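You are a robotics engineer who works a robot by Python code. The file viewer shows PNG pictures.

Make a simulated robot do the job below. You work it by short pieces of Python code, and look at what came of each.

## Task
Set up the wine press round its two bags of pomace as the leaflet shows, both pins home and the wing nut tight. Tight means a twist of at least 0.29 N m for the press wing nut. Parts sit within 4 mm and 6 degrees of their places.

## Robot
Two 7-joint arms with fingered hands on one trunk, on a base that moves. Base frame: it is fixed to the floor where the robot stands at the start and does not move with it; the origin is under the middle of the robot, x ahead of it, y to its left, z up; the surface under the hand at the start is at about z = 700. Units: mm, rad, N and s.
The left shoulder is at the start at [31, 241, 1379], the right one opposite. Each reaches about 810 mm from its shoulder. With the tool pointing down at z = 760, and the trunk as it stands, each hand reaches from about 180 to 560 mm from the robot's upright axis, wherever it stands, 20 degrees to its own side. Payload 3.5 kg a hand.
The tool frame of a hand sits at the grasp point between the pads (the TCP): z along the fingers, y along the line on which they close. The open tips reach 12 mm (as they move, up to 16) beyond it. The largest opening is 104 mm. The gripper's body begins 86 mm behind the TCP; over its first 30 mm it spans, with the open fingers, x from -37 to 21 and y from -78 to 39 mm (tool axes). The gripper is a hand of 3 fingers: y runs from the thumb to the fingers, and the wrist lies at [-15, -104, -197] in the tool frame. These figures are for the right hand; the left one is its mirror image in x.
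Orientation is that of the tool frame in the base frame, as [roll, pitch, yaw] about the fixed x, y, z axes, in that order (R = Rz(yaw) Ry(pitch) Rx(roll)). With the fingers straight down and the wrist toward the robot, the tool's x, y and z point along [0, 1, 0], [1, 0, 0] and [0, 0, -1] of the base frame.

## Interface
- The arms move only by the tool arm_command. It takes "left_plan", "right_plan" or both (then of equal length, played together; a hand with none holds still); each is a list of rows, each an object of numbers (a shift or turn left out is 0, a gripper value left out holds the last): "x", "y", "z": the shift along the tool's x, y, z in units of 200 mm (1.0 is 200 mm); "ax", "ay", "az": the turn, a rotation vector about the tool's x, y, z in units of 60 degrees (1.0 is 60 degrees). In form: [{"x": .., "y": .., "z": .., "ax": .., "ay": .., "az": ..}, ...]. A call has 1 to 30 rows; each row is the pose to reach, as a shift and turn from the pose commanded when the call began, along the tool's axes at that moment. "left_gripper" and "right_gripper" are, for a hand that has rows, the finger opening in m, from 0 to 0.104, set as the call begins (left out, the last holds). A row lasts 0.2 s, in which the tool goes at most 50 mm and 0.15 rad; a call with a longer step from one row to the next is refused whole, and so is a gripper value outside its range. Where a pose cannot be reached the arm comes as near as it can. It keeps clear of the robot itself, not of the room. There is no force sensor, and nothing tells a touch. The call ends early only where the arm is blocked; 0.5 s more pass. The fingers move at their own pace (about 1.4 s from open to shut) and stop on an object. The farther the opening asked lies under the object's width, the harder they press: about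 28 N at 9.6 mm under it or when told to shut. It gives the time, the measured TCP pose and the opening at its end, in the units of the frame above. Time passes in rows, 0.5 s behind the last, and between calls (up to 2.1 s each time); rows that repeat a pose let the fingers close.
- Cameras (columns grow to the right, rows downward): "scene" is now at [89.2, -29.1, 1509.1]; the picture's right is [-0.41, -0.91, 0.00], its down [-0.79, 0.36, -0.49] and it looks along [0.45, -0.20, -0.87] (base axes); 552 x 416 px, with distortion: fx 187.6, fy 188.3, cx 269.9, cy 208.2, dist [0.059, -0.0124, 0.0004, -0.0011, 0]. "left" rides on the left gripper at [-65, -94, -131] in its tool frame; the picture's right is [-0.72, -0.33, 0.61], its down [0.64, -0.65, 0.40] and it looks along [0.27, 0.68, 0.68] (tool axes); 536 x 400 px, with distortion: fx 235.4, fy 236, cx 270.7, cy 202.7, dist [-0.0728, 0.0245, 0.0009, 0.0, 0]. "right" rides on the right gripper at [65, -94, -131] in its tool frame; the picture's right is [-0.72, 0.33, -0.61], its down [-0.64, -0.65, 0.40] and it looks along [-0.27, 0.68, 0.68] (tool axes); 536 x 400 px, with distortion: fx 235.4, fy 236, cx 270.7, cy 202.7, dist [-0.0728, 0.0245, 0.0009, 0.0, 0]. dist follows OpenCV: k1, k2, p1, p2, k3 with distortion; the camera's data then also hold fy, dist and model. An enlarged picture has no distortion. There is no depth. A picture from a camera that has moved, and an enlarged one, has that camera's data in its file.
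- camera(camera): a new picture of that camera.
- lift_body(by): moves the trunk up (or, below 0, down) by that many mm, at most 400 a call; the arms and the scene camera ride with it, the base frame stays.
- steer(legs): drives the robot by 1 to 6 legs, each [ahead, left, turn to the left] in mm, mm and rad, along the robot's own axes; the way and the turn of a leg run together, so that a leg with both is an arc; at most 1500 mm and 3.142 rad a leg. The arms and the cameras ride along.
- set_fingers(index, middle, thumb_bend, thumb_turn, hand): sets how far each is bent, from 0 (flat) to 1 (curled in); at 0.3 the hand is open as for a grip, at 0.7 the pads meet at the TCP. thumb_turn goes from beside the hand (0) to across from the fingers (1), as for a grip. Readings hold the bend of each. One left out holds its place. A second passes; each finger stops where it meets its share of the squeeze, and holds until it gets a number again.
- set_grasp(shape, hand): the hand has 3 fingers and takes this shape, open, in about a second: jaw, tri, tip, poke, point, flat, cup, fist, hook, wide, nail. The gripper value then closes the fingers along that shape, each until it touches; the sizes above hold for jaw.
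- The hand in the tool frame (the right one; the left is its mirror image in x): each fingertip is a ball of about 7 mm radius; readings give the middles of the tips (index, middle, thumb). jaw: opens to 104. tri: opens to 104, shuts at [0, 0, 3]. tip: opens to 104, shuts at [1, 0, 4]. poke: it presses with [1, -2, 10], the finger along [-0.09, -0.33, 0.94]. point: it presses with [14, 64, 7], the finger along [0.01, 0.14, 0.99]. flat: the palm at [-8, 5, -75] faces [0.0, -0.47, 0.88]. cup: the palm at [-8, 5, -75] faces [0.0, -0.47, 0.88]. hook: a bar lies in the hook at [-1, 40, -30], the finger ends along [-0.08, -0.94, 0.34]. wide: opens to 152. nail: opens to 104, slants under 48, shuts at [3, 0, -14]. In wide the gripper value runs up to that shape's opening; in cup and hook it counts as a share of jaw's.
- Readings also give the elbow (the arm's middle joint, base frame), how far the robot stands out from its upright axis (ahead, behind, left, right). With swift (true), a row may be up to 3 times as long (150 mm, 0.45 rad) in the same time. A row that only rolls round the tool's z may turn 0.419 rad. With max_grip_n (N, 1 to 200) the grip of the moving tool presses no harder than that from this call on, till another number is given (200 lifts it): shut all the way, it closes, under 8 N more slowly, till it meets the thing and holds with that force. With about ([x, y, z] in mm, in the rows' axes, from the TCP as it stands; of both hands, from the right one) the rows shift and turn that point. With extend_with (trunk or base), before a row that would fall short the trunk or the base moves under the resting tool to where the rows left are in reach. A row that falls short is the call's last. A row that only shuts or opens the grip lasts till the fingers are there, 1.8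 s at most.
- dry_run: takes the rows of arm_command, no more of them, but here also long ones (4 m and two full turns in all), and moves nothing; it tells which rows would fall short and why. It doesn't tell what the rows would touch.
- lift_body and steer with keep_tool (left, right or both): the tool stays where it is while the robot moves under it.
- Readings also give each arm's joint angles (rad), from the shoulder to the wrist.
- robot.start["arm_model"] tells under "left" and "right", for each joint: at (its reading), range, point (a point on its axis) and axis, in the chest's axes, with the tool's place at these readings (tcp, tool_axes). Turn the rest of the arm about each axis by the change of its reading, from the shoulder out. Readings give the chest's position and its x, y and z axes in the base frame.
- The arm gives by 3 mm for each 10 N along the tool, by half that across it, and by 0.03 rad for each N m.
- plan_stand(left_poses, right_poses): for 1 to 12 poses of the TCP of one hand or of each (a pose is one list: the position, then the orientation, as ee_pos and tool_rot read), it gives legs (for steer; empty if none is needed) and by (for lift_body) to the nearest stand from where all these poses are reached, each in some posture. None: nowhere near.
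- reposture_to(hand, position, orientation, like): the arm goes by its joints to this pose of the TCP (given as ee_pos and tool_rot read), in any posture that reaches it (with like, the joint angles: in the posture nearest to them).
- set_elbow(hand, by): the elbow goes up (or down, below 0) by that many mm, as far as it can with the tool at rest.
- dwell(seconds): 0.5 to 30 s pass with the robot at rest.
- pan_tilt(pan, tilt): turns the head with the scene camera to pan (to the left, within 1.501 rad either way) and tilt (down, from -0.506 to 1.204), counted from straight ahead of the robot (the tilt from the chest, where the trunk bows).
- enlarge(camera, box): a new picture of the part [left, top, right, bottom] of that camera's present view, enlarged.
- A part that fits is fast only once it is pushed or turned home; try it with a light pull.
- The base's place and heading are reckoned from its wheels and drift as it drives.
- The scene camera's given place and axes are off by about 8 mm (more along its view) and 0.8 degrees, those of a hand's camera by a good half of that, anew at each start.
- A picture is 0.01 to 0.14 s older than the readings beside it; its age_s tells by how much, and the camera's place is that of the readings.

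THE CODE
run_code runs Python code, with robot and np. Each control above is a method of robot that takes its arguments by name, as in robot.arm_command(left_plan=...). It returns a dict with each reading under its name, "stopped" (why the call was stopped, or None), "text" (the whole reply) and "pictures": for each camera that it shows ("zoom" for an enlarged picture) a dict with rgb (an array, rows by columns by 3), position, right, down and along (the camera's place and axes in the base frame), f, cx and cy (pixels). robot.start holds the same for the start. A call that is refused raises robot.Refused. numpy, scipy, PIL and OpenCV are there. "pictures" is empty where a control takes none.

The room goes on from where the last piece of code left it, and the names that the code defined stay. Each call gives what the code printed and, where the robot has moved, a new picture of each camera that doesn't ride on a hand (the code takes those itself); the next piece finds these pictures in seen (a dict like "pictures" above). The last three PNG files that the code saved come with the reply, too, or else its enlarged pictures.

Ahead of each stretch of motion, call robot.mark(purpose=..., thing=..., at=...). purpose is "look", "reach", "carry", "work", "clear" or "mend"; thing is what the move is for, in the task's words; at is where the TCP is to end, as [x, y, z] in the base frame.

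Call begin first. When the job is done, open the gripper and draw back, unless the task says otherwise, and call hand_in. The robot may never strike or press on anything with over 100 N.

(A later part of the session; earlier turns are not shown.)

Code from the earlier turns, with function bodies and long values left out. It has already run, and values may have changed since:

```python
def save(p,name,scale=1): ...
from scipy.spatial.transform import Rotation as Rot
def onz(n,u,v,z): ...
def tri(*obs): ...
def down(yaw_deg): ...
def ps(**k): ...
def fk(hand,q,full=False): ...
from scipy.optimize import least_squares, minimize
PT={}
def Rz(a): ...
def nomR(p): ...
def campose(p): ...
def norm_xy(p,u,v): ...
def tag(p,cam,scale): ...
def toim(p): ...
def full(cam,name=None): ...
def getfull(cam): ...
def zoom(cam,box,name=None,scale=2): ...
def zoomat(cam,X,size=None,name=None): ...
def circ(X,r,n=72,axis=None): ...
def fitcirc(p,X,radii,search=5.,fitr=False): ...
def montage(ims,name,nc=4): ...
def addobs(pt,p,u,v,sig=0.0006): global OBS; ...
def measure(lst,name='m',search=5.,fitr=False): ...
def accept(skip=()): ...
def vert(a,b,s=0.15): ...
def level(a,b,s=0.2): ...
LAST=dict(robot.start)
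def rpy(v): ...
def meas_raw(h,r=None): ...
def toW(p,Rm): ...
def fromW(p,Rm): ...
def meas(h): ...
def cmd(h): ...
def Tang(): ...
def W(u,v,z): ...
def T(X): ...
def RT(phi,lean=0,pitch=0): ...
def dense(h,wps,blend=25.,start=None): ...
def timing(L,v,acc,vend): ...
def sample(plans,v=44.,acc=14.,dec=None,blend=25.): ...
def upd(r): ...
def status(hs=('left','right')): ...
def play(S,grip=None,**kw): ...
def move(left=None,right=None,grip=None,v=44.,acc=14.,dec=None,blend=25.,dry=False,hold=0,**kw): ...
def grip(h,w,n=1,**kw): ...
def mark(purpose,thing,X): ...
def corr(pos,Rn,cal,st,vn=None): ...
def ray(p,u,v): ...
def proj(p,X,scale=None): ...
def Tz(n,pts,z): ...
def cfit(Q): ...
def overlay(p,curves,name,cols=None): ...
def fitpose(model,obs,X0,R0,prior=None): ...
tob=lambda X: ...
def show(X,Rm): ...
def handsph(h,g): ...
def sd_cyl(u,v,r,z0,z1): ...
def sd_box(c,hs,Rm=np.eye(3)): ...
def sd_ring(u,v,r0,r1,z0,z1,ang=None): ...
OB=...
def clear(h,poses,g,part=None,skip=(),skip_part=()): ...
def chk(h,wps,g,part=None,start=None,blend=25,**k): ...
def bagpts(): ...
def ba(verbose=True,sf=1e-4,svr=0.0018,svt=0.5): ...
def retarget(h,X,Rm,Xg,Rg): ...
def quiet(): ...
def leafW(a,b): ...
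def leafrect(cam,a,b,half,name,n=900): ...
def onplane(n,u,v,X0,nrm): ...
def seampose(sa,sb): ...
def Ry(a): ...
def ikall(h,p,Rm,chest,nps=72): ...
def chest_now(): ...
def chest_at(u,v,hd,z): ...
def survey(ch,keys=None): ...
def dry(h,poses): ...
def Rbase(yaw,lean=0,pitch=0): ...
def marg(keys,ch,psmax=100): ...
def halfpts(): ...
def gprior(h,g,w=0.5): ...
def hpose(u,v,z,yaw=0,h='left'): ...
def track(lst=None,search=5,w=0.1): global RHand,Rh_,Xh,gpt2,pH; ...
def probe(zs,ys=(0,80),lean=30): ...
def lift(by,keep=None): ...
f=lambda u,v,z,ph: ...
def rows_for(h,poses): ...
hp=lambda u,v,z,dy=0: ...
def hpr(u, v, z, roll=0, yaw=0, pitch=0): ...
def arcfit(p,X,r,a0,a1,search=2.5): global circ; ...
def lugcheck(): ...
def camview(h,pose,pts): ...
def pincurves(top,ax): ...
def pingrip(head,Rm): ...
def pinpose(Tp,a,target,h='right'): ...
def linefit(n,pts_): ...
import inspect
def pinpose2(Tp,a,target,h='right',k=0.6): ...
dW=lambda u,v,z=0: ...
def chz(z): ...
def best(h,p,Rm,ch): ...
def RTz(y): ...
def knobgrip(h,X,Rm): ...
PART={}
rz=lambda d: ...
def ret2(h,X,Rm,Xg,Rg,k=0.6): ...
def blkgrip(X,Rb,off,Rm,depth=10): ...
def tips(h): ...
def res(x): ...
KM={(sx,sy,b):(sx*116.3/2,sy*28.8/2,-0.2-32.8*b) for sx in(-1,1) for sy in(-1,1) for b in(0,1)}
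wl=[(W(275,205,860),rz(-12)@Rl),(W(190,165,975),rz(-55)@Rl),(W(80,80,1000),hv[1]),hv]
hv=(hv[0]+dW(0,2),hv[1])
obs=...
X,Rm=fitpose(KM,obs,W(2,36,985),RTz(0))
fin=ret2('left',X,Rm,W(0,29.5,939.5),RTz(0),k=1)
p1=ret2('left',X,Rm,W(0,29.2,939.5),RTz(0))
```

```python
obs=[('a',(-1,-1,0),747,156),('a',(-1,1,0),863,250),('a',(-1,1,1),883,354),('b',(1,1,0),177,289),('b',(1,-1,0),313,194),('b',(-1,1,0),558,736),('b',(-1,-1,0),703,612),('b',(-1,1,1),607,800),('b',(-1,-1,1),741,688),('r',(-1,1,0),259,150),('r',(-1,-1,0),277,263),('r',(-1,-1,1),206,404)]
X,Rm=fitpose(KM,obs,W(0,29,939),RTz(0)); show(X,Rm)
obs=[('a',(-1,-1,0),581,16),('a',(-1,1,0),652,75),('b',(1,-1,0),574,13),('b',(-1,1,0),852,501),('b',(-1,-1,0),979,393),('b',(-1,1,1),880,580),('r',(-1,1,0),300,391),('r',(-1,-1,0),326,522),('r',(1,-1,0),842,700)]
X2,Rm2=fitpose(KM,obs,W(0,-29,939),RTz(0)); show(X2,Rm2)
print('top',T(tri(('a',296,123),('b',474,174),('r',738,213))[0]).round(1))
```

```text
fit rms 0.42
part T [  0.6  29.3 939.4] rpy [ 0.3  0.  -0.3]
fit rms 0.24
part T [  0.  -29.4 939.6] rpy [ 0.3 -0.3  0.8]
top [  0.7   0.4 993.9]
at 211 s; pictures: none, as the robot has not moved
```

```python
OB['blockL']=sd_box([0,29.3,922.5],[58.5,14.75,17]); OB['blockR']=sd_box([0,-29.4,922.5],[58.5,14.75,17])
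pl,Rl=cmd('left')
RPL=RT(-75); PL=PT['plate'].copy()
def hubgrip(X,Rm,depth): return X+[0,0,-depth+3.3]+Rm[:,0]*-1.5
gP=hubgrip(PL,RPL,8.0)
wl=[(pl+dW(2,0,36),Rl),(W(60,130,985),RT(-85)),(W(86,330,860),RPL),(gP+[0,0,40],RPL)]
chk('left',wl,34,blend=20); move(left=wl,dry=True)
mark('clear','far block',pl+[0,0,36])
play({'left':[(pl,Rl)]*2},{'left':34})
print(tips('left').round(1))
mark('reach','pressure plate',gP)
S=sample({'left':wl},blend=20)
play({'left':S['left'][:4]}); play({'left':S['left'][4:]},{'left':58}) if False else None
```

```text
clear (mm, step of 122, sphere): {('hand', 'spindle'): (10.0, 0, 9), ('hand', 'rear'): (12.9, 0, 0), ('hand', 'boards'): (21.4, 0, 0), ('hand', 'knobR'): (1.8, 0, 10), ('hand', 'blockR'): (9.6, 0, 11), ('hand', 'blockL'): (-0.7, 0, 0), ('hand', 'plate'): (22.4, 121, 0)}
14 rows: every row is in reach
left fingertips at the last pose, as now bent (base frame): [[615.0, 45.0, 761.0], [632.0, 43.0, 761.0], [625.0, 83.0, 762.0]]
EXTRA {"left joints allow a turn about the tool's z of": [2.967, -1.396]}
t 212.4 rows 2
left T [ 35.5  28.4 937.9] err [ 1.1 -0.1  0.1] [ 0.33  0.08 -0.04] grip 33.1 q [ 0.76  0.43 -0.68  1.93  1.08 -1.47 -0.2 ] elbow T [ -25.  370. 1010.]
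[[ 29.1   4.  934.1]
 [ 45.7   4.4 932.8]
 [ 34.8  53.1 934.6]]
EXTRA {"left joints allow a turn about the tool's z of": [3.142, -2.618]}
t 213.7 rows 4
left T [ 54.1 105.  982. ] err [-0.2 -0.9 -0.3] [-0.14  0.16 -0.14] grip 32.4 q [ 0.74  0.64 -0.53  2.13  1.2  -1.54 -0.16] elbow T [ -23.  432. 1032.]
at 214 s; pictures: scene
```

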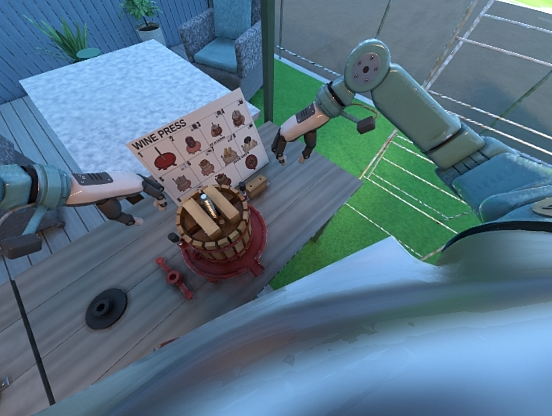

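```python
move(left=[(W(62,160,985),RT(-84)),(W(86,330,860),RPL),(gP+[0,0,40],RPL)],grip={'left':58})
zoomat('left',PL,170,'a'); zoomat('scene',W(0,0,930),220,'b'); zoomat('scene',PL,170,'c')
```

```text
EXTRA {"left joints allow a turn about the tool's z of": [2.618, -2.094]}
t 216.3 rows 12
left T [ 87.5 375.7 763.6] err [ 1.3  0.7 -0.8] [ 0.19 -0.13 -0.27] grip 57.4 q [-0.19  0.92  0.04  1.67  1.49 -1.   -1.13] elbow T [-179.  569. 1036.]
at 216 s; pictures: scene, a.png, b.png, c.png
```

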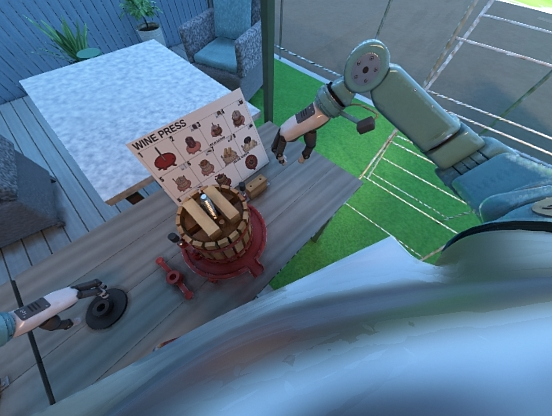

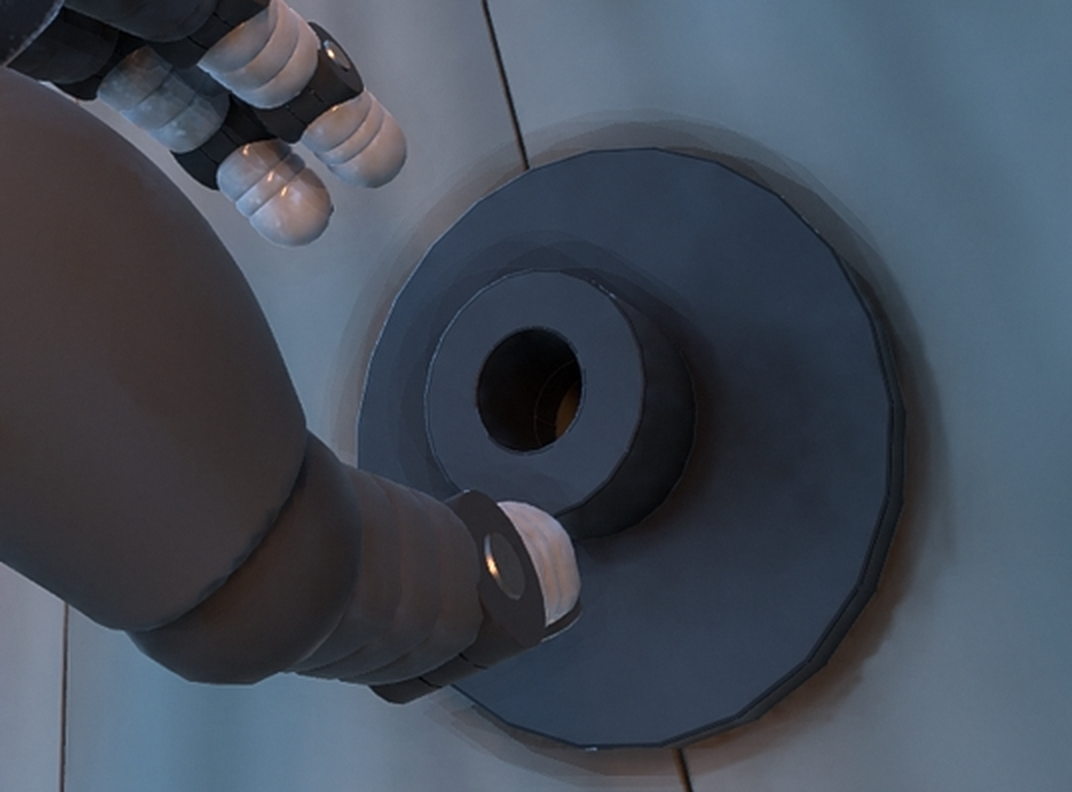

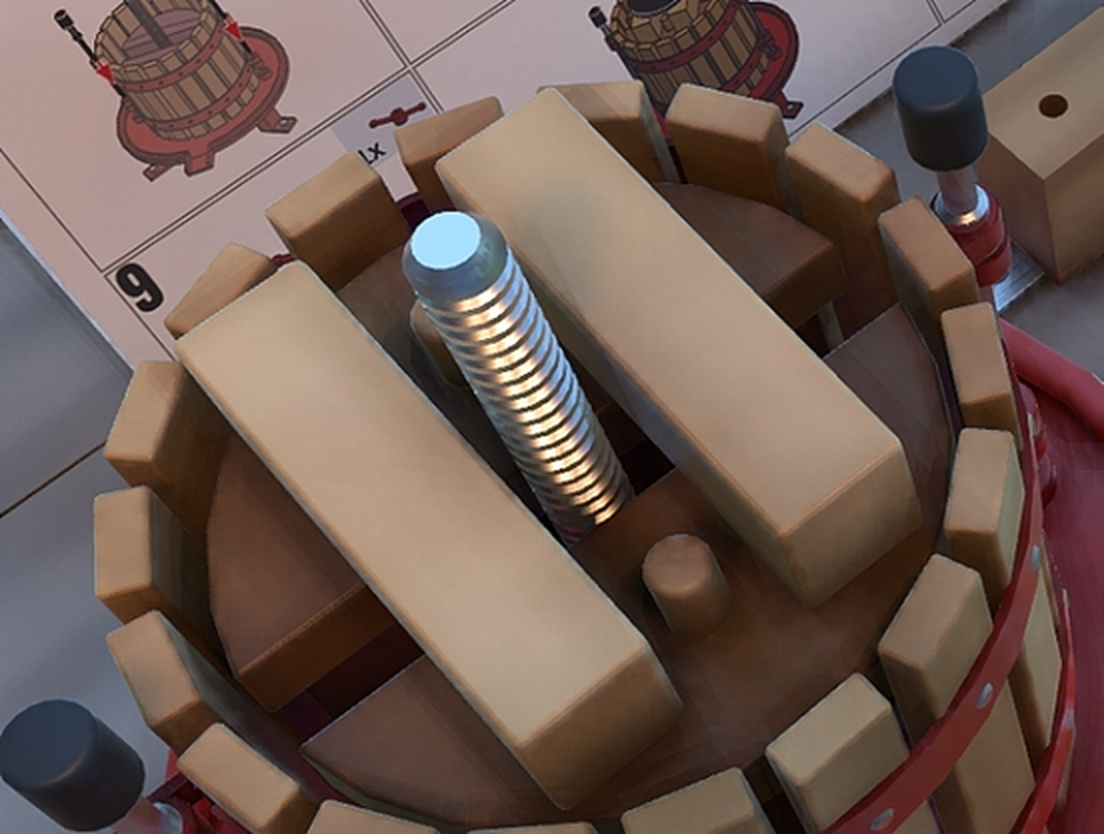

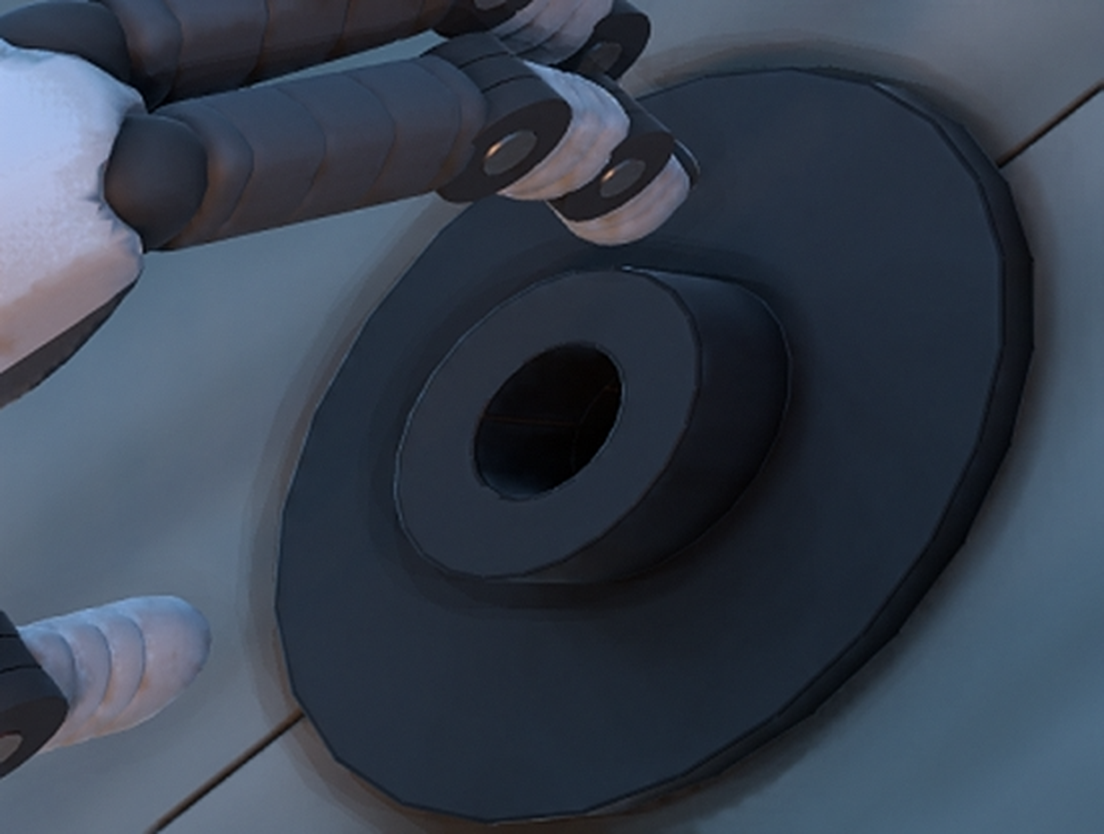

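```python
X,e=tri(('a',529,389),('c',548,421)); print(T(X).round(1),e)
for z in (707,709,711): print(z,np.linalg.norm(Tz('a',[(888,410),(697,410),(360,420)],z)-T(PL)[:2],axis=1).round(1),np.linalg.norm(Tz('c',[(1000,270),(790,370),(277,605)],z)-T(PL)[:2],axis=1).round(1))
gP=hubgrip(PL,RPL,8.5)+dW(-0.6,-0.3)
move(left=[(gP,RPL)],v=16,acc=6)
grip('left',0,max_grip_n=200)
print(LAST['left_fingertips'],tips('left').round(1))
zoomat('left',PL,170,'a'); zoomat('scene',PL,170,'c')
```

```text
[ 87.6 375.9 728.6] [0.2, 0.2]
707 [50.4 19.8 52.9] [50.1 19.3 52.9]
709 [50.9 20.7 51.3] [51.2 20.6 51.5]
711 [51.5 21.5 49.7] [52.4 21.9 50. ]
EXTRA {"left joints allow a turn about the tool's z of": [2.443, -1.745]}
t 217.6 rows 5
left T [ 86.2 374.2 723.8] err [ 0.6 -0.6 -0.1] [ 0.19 -0.13 -0.27] grip 57.4 q [-0.13  0.84 -0.04  1.54  1.47 -0.98 -1.23] elbow T [-178.  550. 1014.]
EXTRA {"left joints allow a turn about the tool's z of": [2.443, -1.745]}
t 219.3 rows 1
left T [ 86.2 374.5 723.6] err [ 0.6 -0.2 -0.3] [ 0.28 -0.04 -0.09] grip 29.5 q [-0.13  0.84 -0.04  1.54  1.47 -0.97 -1.23] elbow T [-176.  550. 1022.]
[[-8.0, 21.6, 3.5], [11.2, 22.4, 4.4], [-0.4, -25.7, 2.4]] [[ 84.  351.6 720. ]
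 [102.8 355.7 719.1]
 [ 79.2 399.2 721.3]]
at 219 s; pictures: scene, a.png, c.png
```

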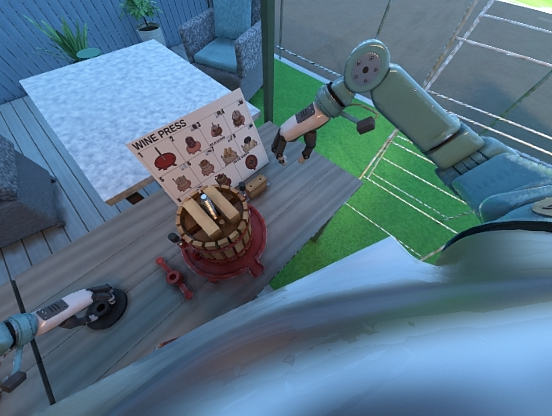

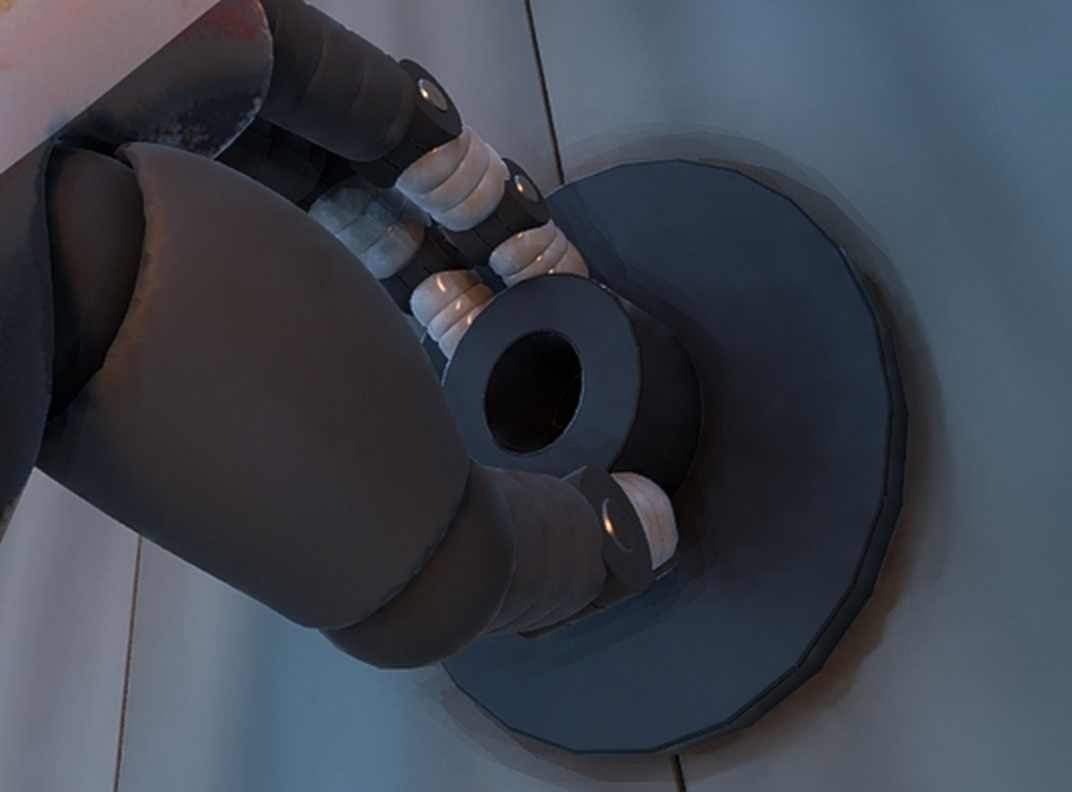

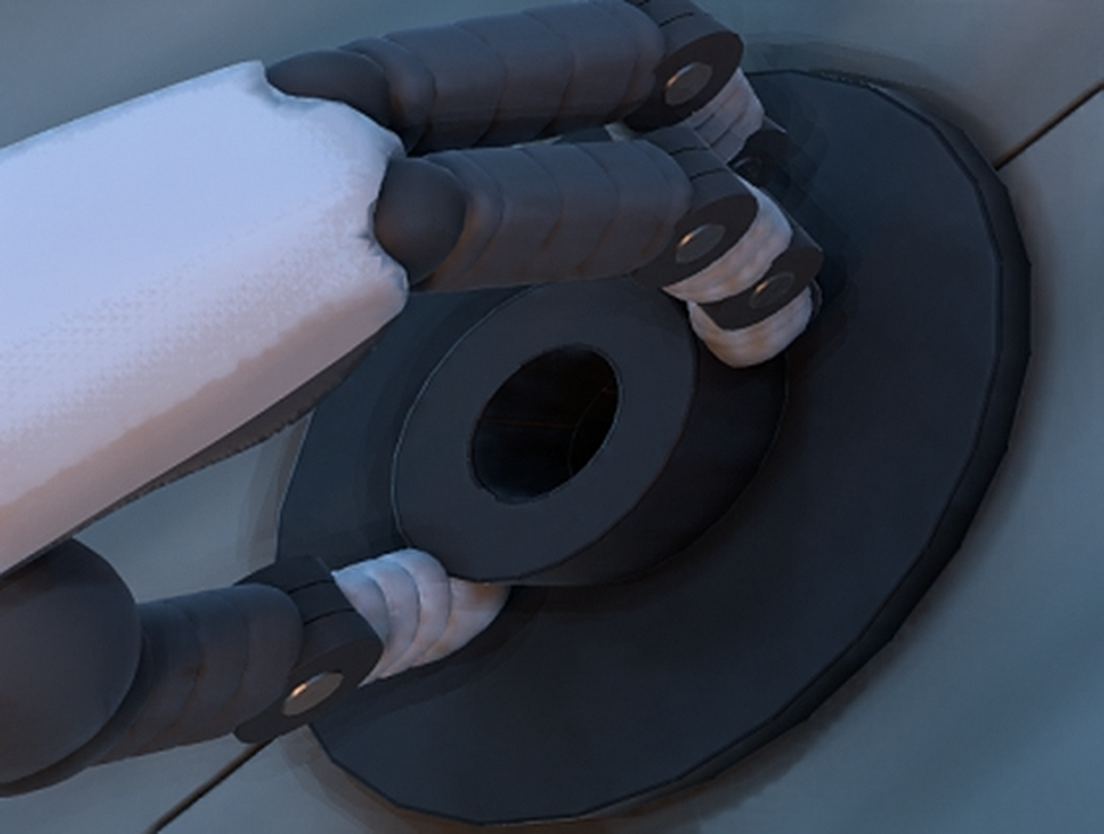

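```python
pl,Rl=meas('left'); offP=(W(87.4,375.9,728.9)-pl)
hvP=(W(0,0,1030)-offP,RPL)
mark('carry','pressure plate',W(0,0,966.3)-offP)
lift(130,'right')
OB.pop('plate',None)
PLATE=np.vstack([circ([0,0,-26.8],52,24),circ([0,0,-26.8],25,12),circ([0,0,-26.8],10,8)])
PART['left']=(PLATE+offP)@Rl
wl=[(W(70,260,1010),RPL),(W(25,90,1045),RPL),hvP]
chk('left',wl,30,PART['left']); print(LAST['left_grip_width'])
move(left=wl,dry=True)
```

```text
left moved [ -1.5   1.1 130.7]
right moved [ 0.2  0.1 -0.9]
t 221.9 chest [110.8, -13.5, 1353.2] [0.7554, -0.654, -0.0404] out [468.0, 240.0, 543.0, 522.0] [100.7, -8.5, -0.713]
left T [ 84.4 375.  854.3] err [0. 0. 0.] [0. 0. 0.] grip 27.8 q [-0.08  0.81 -0.08  1.46  1.44 -1.02 -1.23] elbow T [-182.  549. 1138.]
right T [ -60.6 -233.4  983.3] err [0. 0. 0.] [0. 0. 0.] grip 30.2 q [ 0.47  0.79 -0.54  1.74  1.32 -1.22 -0.76] elbow T [-398. -336. 1161.]
clear (mm, step of 119, sphere): {('part', 'spindle'): (10.2, 118, 37), ('hand', 'spindle'): (22.1, 118, 0)}
27.8
14 rows: every row is in reach
left fingertips at the last pose, as now bent (base frame): [[402.0, -281.0, 1022.0], [420.0, -284.0, 1022.0], [412.0, -235.0, 1023.0]]
at 222 s; pictures: scene
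```

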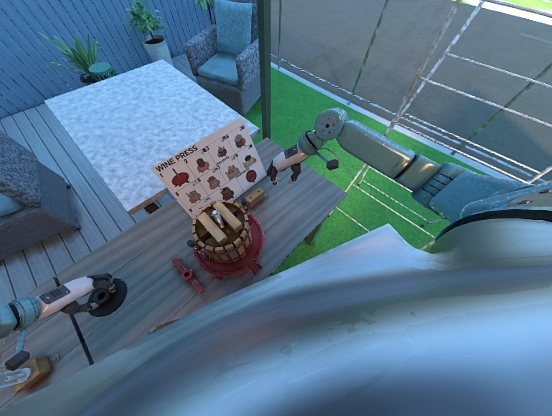

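```python
move(left=wl,v=42,acc=10)
print(LAST['left_fingertips'])
zoomat('left',W(0,0,1020),170,'a'); zoomat('scene',W(0,0,1015),170,'b'); zoomat('right',W(0,0,1005),170,'r')
```

```text
EXTRA {"left joints allow a turn about the tool's z of": [3.142, -1.222]}
t 225.6 rows 16
left T [   2.    -0.7 1024.8] err [3.2 0.7 0.1] [-0.13 -0.09 -0.09] grip 27.7 q [ 0.55  0.27 -0.75  1.96  0.61 -1.45  0.01] elbow T [ -91.  344. 1102.]
[[-8.0, 21.0, 3.7], [11.2, 22.4, 4.4], [-1.6, -25.5, 2.1]]
at 226 s; pictures: scene, a.png, b.png, r.png
```

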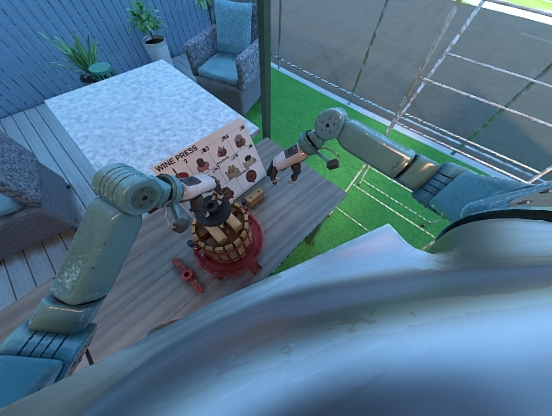

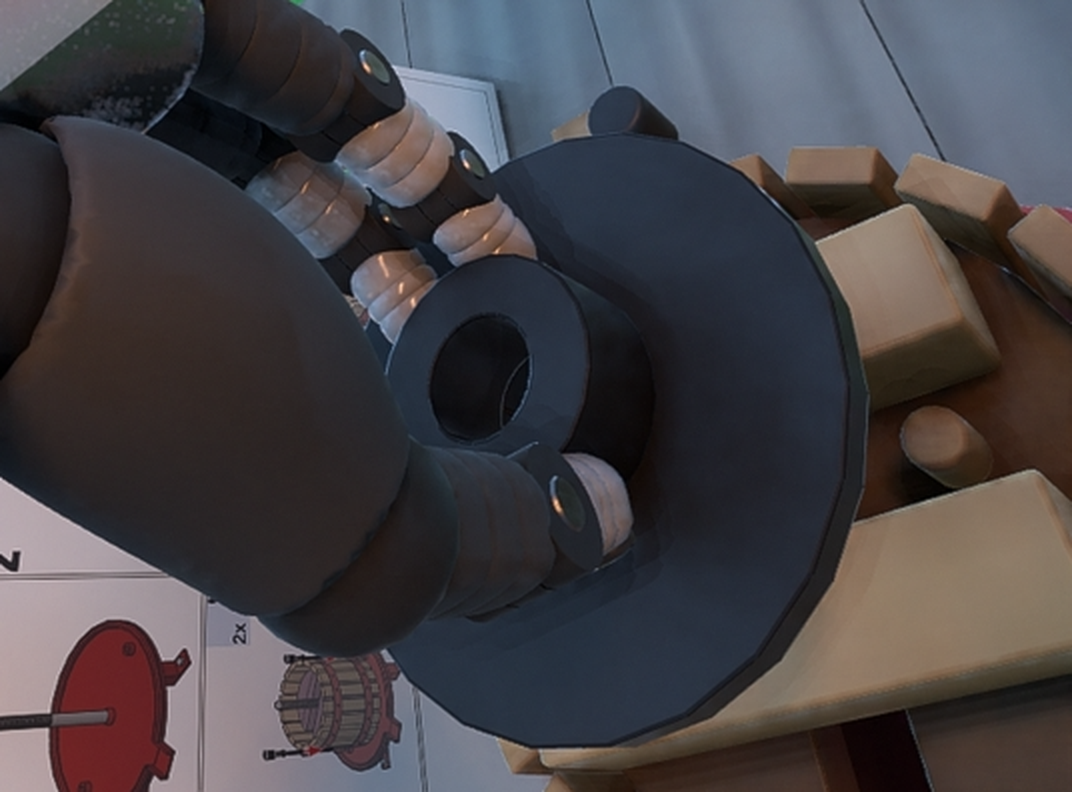

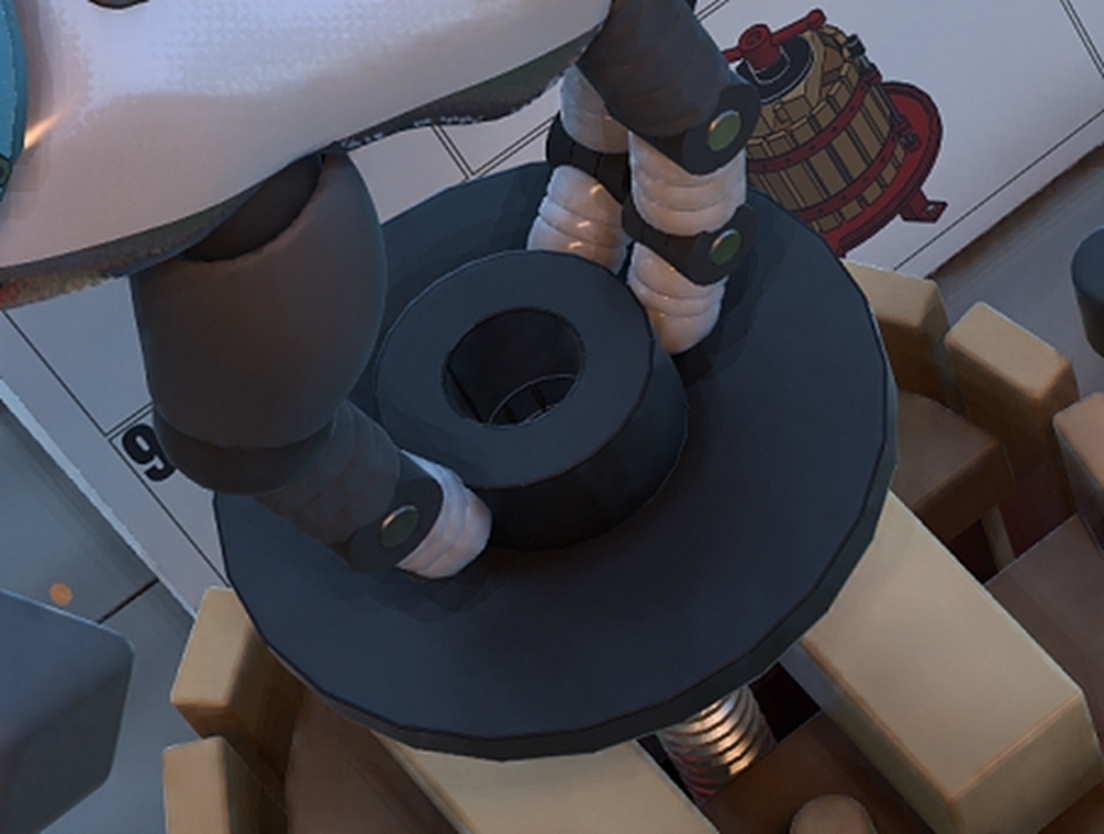

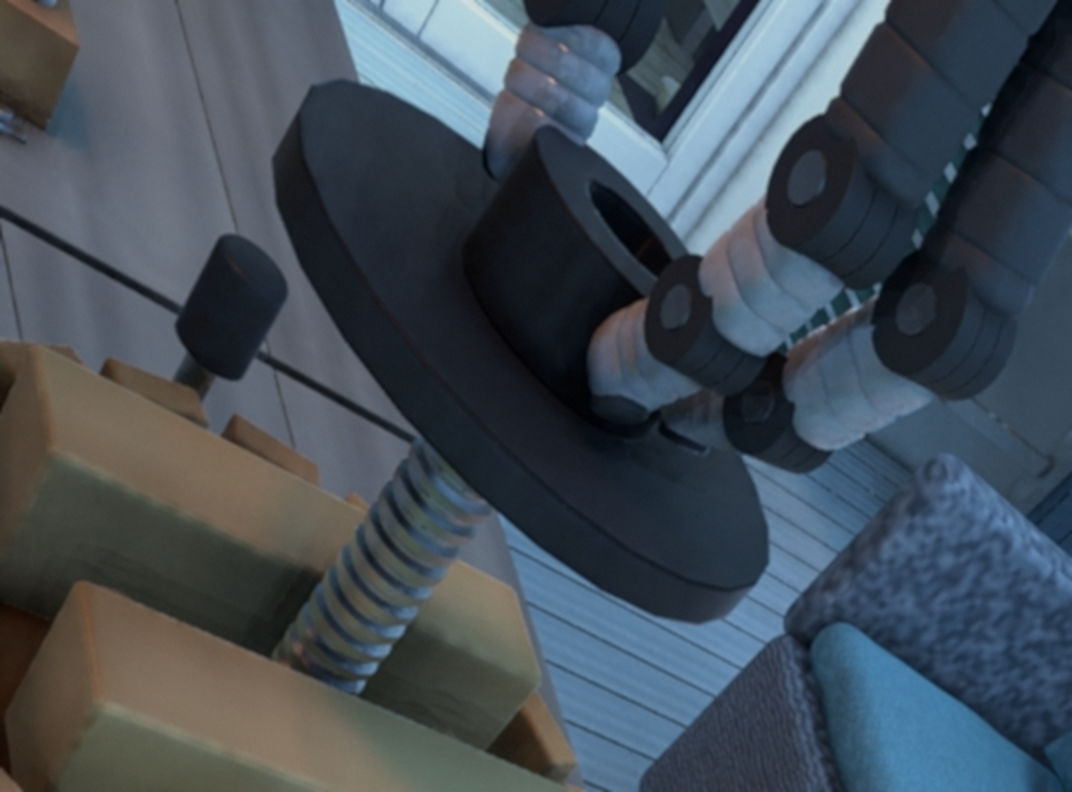

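```python
def fitround(cen,edges,X0):
    def res(x):
        Rm=Rot.from_rotvec([x[3],x[4],0]).as_matrix(); X=X0+x[:3]; r=[]
        for n,u,v in cen:
            o,d=ray(n,u,v); Y=X-o; r+=list(2*(Y-d*(Y@d)))
        for n,rad,z,pts in edges:
            C=circ([0,0,z],rad,720)@Rm.T+X
            for q in pts:
                o,d=ray(n,*q); Y=C-o; r.append(np.linalg.norm(Y-np.outer(Y@d,d),axis=1).min())
        return r
    s=least_squares(res,np.zeros(5),diff_step=None,x_scale=[1,1,1,.02,.02],method='lm'); print('rms',np.sqrt(np.mean(s.fun**2)).round(2),np.abs(s.fun).max().round(1))
    return X0+s.x[:3],Rot.from_rotvec([s.x[3],s.x[4],0]).as_matrix()@RTz(0)
cen=[('b',514,367),('a',481,377),('r',634,231)]
ed=[('b',20.5,0,[(376,385),(540,250),(655,345),(490,488)]),('b',51.3,-20,[(215,510),(300,680),(400,727),(500,738),(690,692),(820,592),(885,445),(868,300)]),
    ('a',51.3,-20,[(640,133),(770,195),(840,340),(843,480),(800,585),(680,722),(540,747),(390,655)]),('r',51.3,-20,[(345,81),(690,583),(768,545)]),('r',51.3,-26.8,[(273,160),(320,290),(500,515),(690,621)])]
X,Rm=fitround(cen,ed,W(2,0,1029)); show(X,Rm); print('bottom',T(X+Rm@[0,0,-26.8]).round(1))
print('check blocks b',Tz('b',[(955,803),(1085,692)],939.4).round(1).tolist(),'r',Tz('r',[(80,580),(101,703),(36,343),(52,453)],939.4).round(1).tolist(),'a',Tz('a',[(912,204),(961,318),(1035,470)],939.4).round(1).tolist())
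cs=[circ([0,0,0],20.5,30)@Rm.T+X,circ([0,0,0],10.1,20)@Rm.T+X,circ([0,0,-20],51.3,60)@Rm.T+X,circ([0,0,-26.8],51.3,60)@Rm.T+X,np.array([W(0,0,z) for z in range(930,995,4)])]
for k in 'abr': overlay(k,cs,k+'o')
```

```text
rms 0.91 2.2
part T [   2.     0.1 1029.1] rpy [0.2 0.6 0. ]
bottom [   1.7    0.2 1002.3]
check blocks b [[-59.1, -15.9], [-58.7, -44.6]] r [[-57.4, -14.8], [-57.9, -43.3], [-57.1, 46.1], [-58.1, 16.2]] a [[-57.2, -44.7], [-56.1, -16.5], [-56.4, 15.6]]
at 226 s; pictures: ao.png, bo.png, ro.png
```

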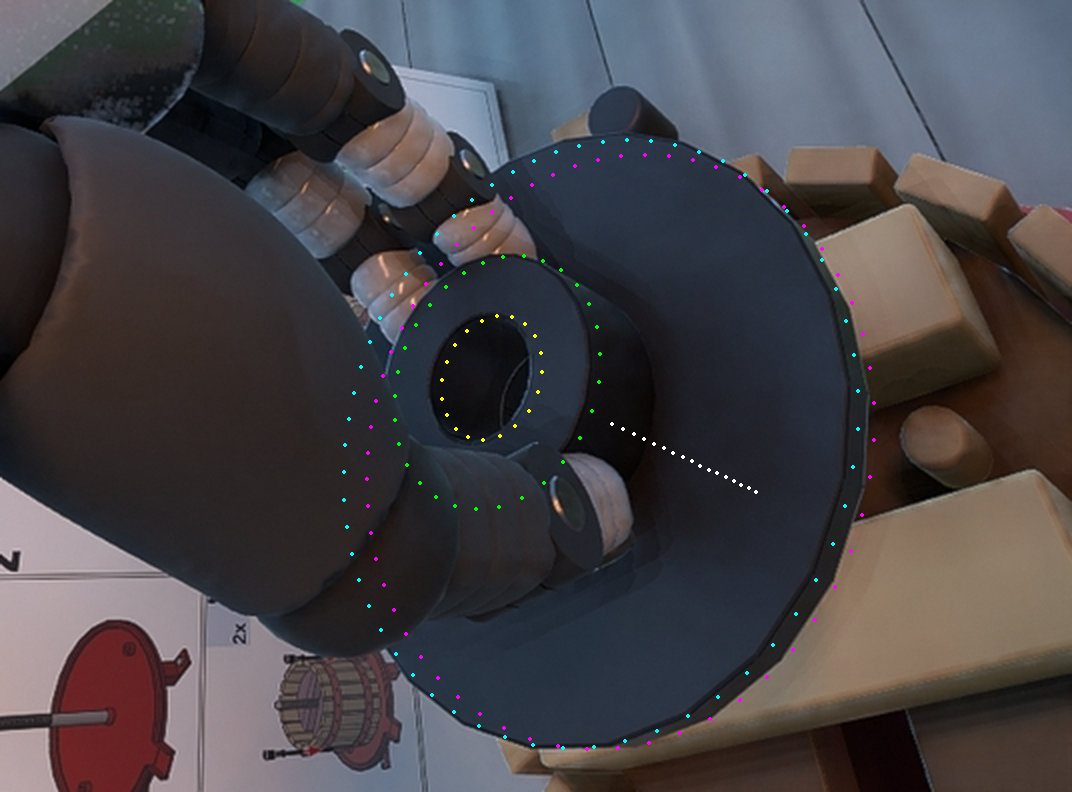

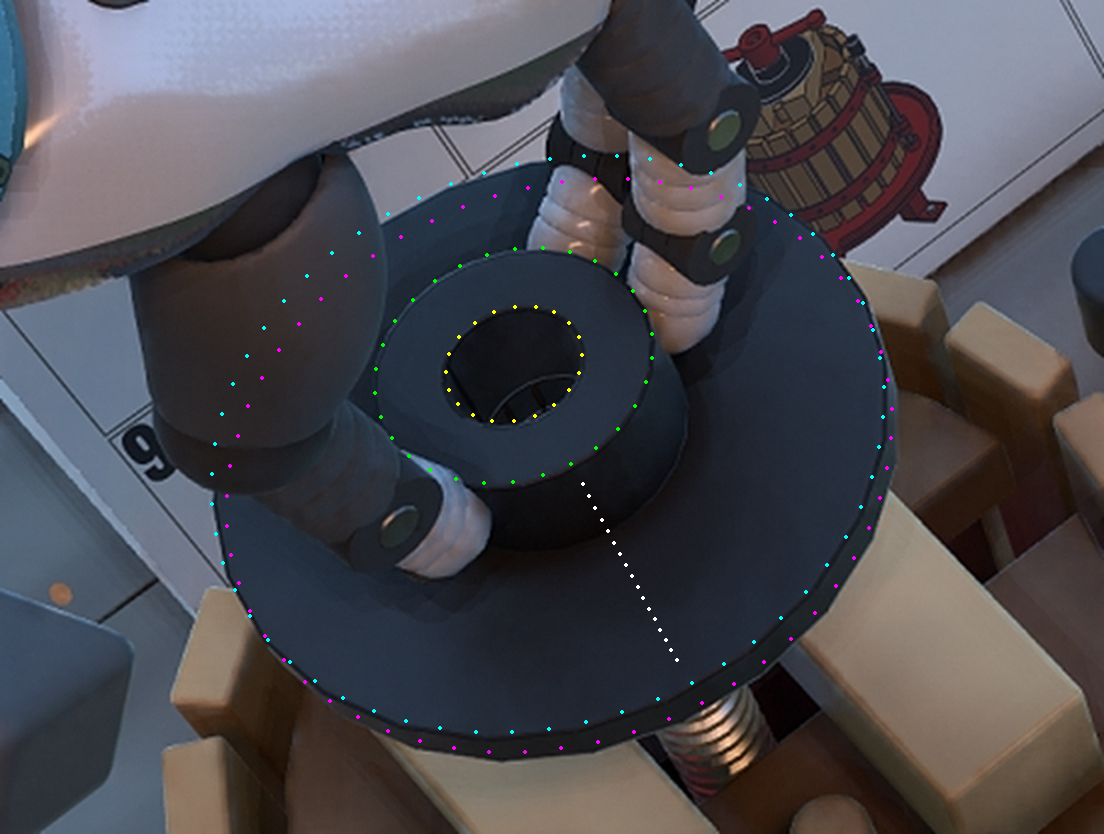

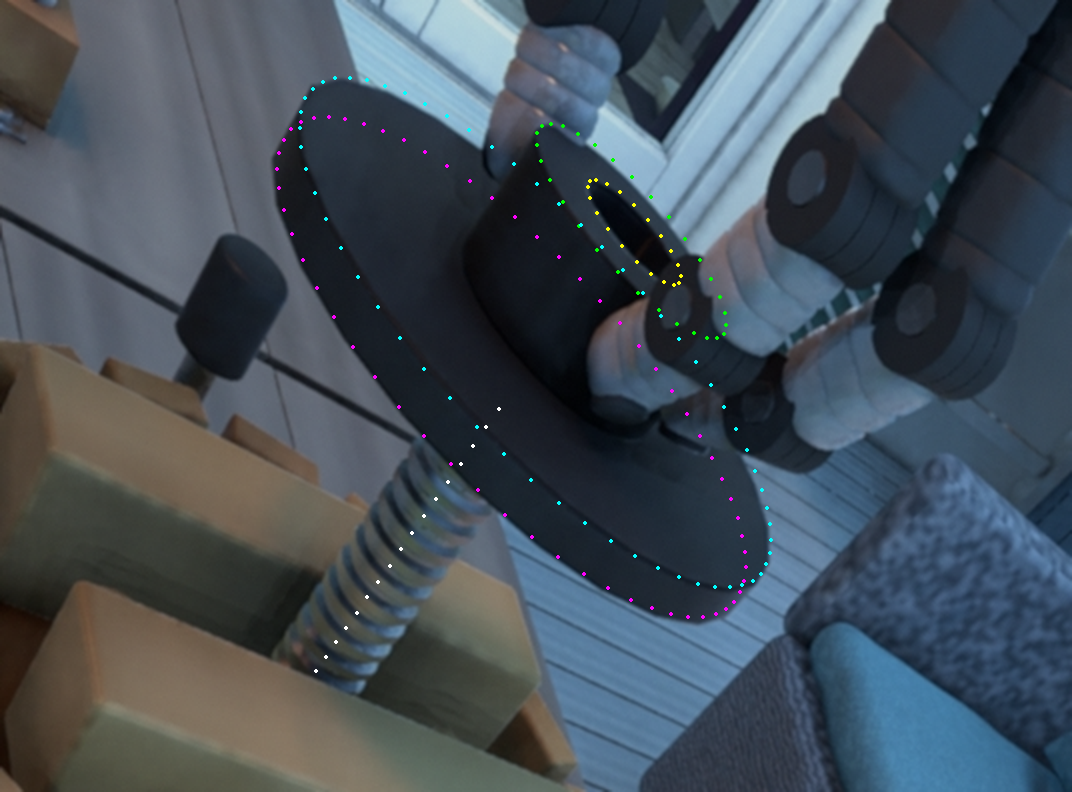

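```python
pl,Rl=cmd('left'); p2=pl+dW(-0.5,0)
play({'left':[(p2+[0,0,-z],Rl) for z in (3,8,14,22,32,43,52,58,62,63.5)]})
print(LAST['left_fingertips'])
zoomat('left',W(0,0,965),200,'a'); zoomat('scene',W(0,0,955),200,'b'); zoomat('right',W(0,0,955),170,'r')
```

```text
EXTRA {"left joints allow a turn about the tool's z of": [2.967, -1.047]}
t 227.9 rows 10
left T [ -0.3  -1.3 964.5] err [1.4 0.1 3.3] [-0.26 -0.25  0.02] grip 27.9 q [ 0.44  0.27 -0.77  1.85  0.55 -1.28 -0.07] elbow T [-116.  354. 1087.]
[[-5.7, 21.7, 4.1], [11.2, 22.4, 4.4], [-1.6, -25.5, 2.1]]
at 228 s; pictures: scene, a.png, b.png, r.png
```

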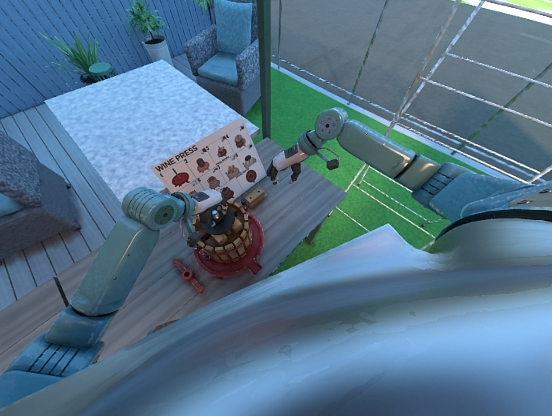

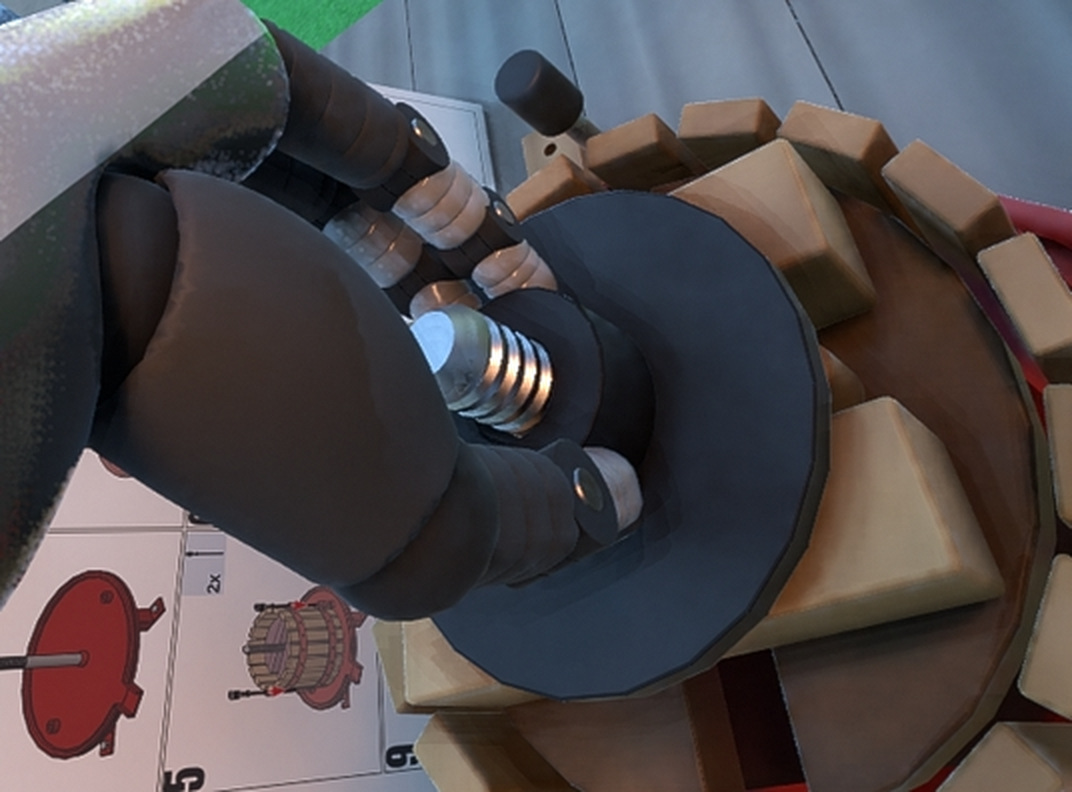

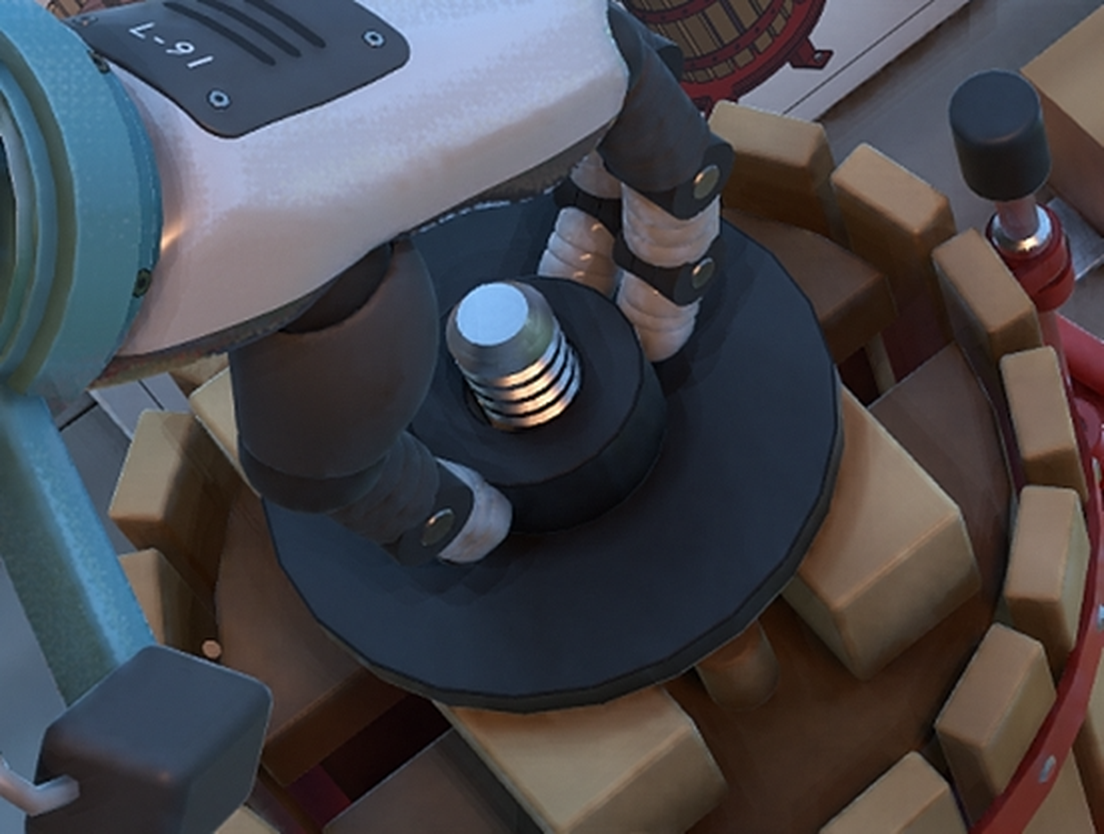

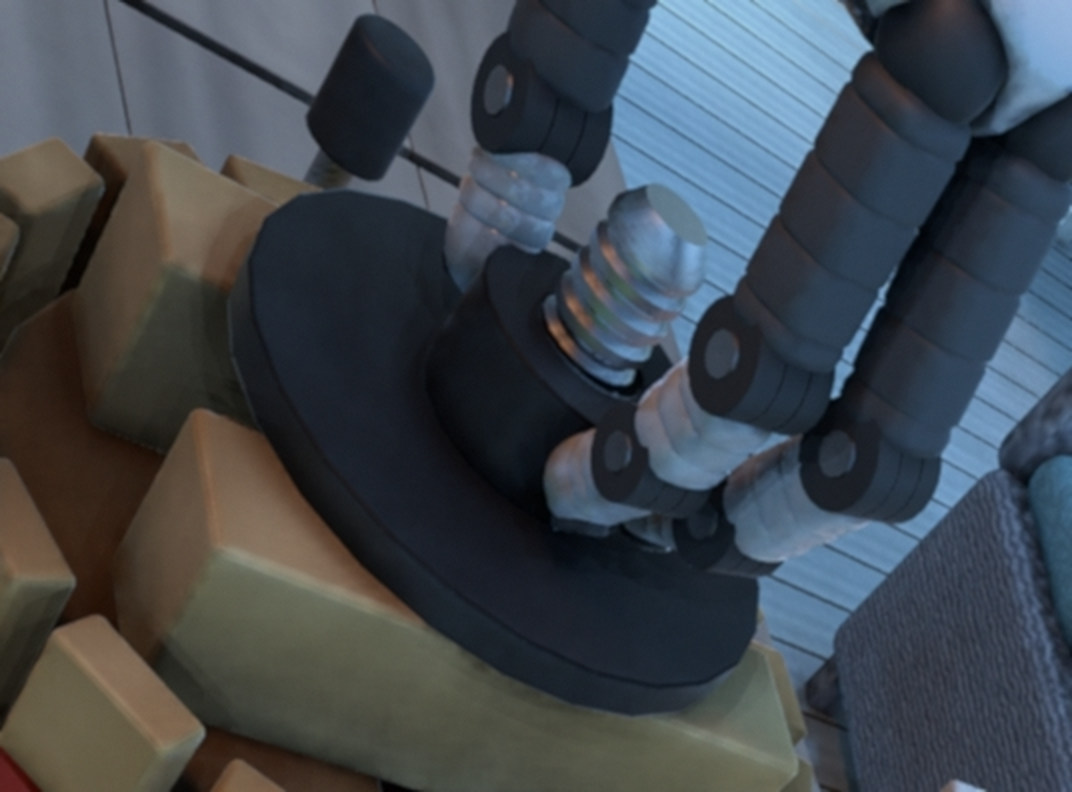

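```python
print(inspect.getclosurevars(OB['rim']).nonlocals)
OB['plate']=sd_cyl(0,0,52,940,948); OB['hub']=sd_cyl(0,0,20.5,940,968)
NT=PT['nut'].copy(); NY=3.7
def rod(a,b,r):
    a=np.array(a,float); b=np.array(b,float)
    def f(Q):
        t=np.clip((Q-a)@(b-a)/((b-a)@(b-a)),0,1); return np.linalg.norm(Q-a-t[:,None]*(b-a),axis=1)-r
    return f
OB['nut']=rod((95,199,721),(-61,189,721),7)
for f,pt in ((-86,0),(-70,0),(-60,0),(-55,0),(-60,6),(-55,6),(-50,6)):
    Rm=RT(f,0,pt); g=NT+[0,0,-10]-Rm[:,2]*3.3-Rm[:,0]*1.5; print(f,pt,end=' '); clear('left',[(g,Rm)],52,skip=('table','rear','front','sockL','pinL'))
    print('      closed',end=' '); clear('left',[(g,Rm)],32,skip=('table','rear','front','sockL','pinL'))
```

```text
{'ang': None, 'r0': 132, 'r1': 146, 'u': 0, 'v': 0, 'z0': 700, 'z1': 776}
-86 0 clear (mm, step of 1, sphere): {('hand', 'rim'): (-6.8, 0, 8), ('hand', 'nut'): (17.0, 0, 0)}
      closed clear (mm, step of 1, sphere): {('hand', 'rim'): (1.1, 0, 8), ('hand', 'nut'): (7.0, 0, 0)}
-70 0 clear (mm, step of 1, sphere): {('hand', 'rim'): (-6.1, 0, 8), ('hand', 'nut'): (14.1, 0, 10)}
      closed clear (mm, step of 1, sphere): {('hand', 'rim'): (1.0, 0, 8), ('hand', 'nut'): (4.6, 0, 10)}
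-60 0 clear (mm, step of 1, sphere): {('hand', 'rim'): (-3.3, 0, 8), ('hand', 'nut'): (10.5, 0, 10)}
      closed clear (mm, step of 1, sphere): {('hand', 'rim'): (2.8, 0, 8), ('hand', 'nut'): (1.6, 0, 10)}
-55 0 clear (mm, step of 1, sphere): {('hand', 'rim'): (-1.3, 0, 8), ('hand', 'nut'): (8.4, 0, 10)}
      closed clear (mm, step of 1, sphere): {('hand', 'rim'): (4.2, 0, 8), ('hand', 'nut'): (-0.1, 0, 10)}
-60 6 clear (mm, step of 1, sphere): {('hand', 'rim'): (-0.2, 0, 8), ('hand', 'nut'): (10.8, 0, 10)}
      closed clear (mm, step of 1, sphere): {('hand', 'rim'): (6.0, 0, 8), ('hand', 'nut'): (1.9, 0, 10)}
-55 6 clear (mm, step of 1, sphere): {('hand', 'rim'): (1.5, 0, 8), ('hand', 'nut'): (8.8, 0, 10)}
      closed clear (mm, step of 1, sphere): {('hand', 'rim'): (7.1, 0, 8), ('hand', 'nut'): (0.3, 0, 10)}
-50 6 clear (mm, step of 1, sphere): {('hand', 'rim'): (3.5, 0, 8), ('hand', 'nut'): (6.6, 0, 10)}
      closed clear (mm, step of 1, sphere): {('hand', 'rim'): (8.5, 0, 8), ('hand', 'nut'): (-1.4, 0, 10)}
at 228 s; pictures: none, as the robot has not moved
```

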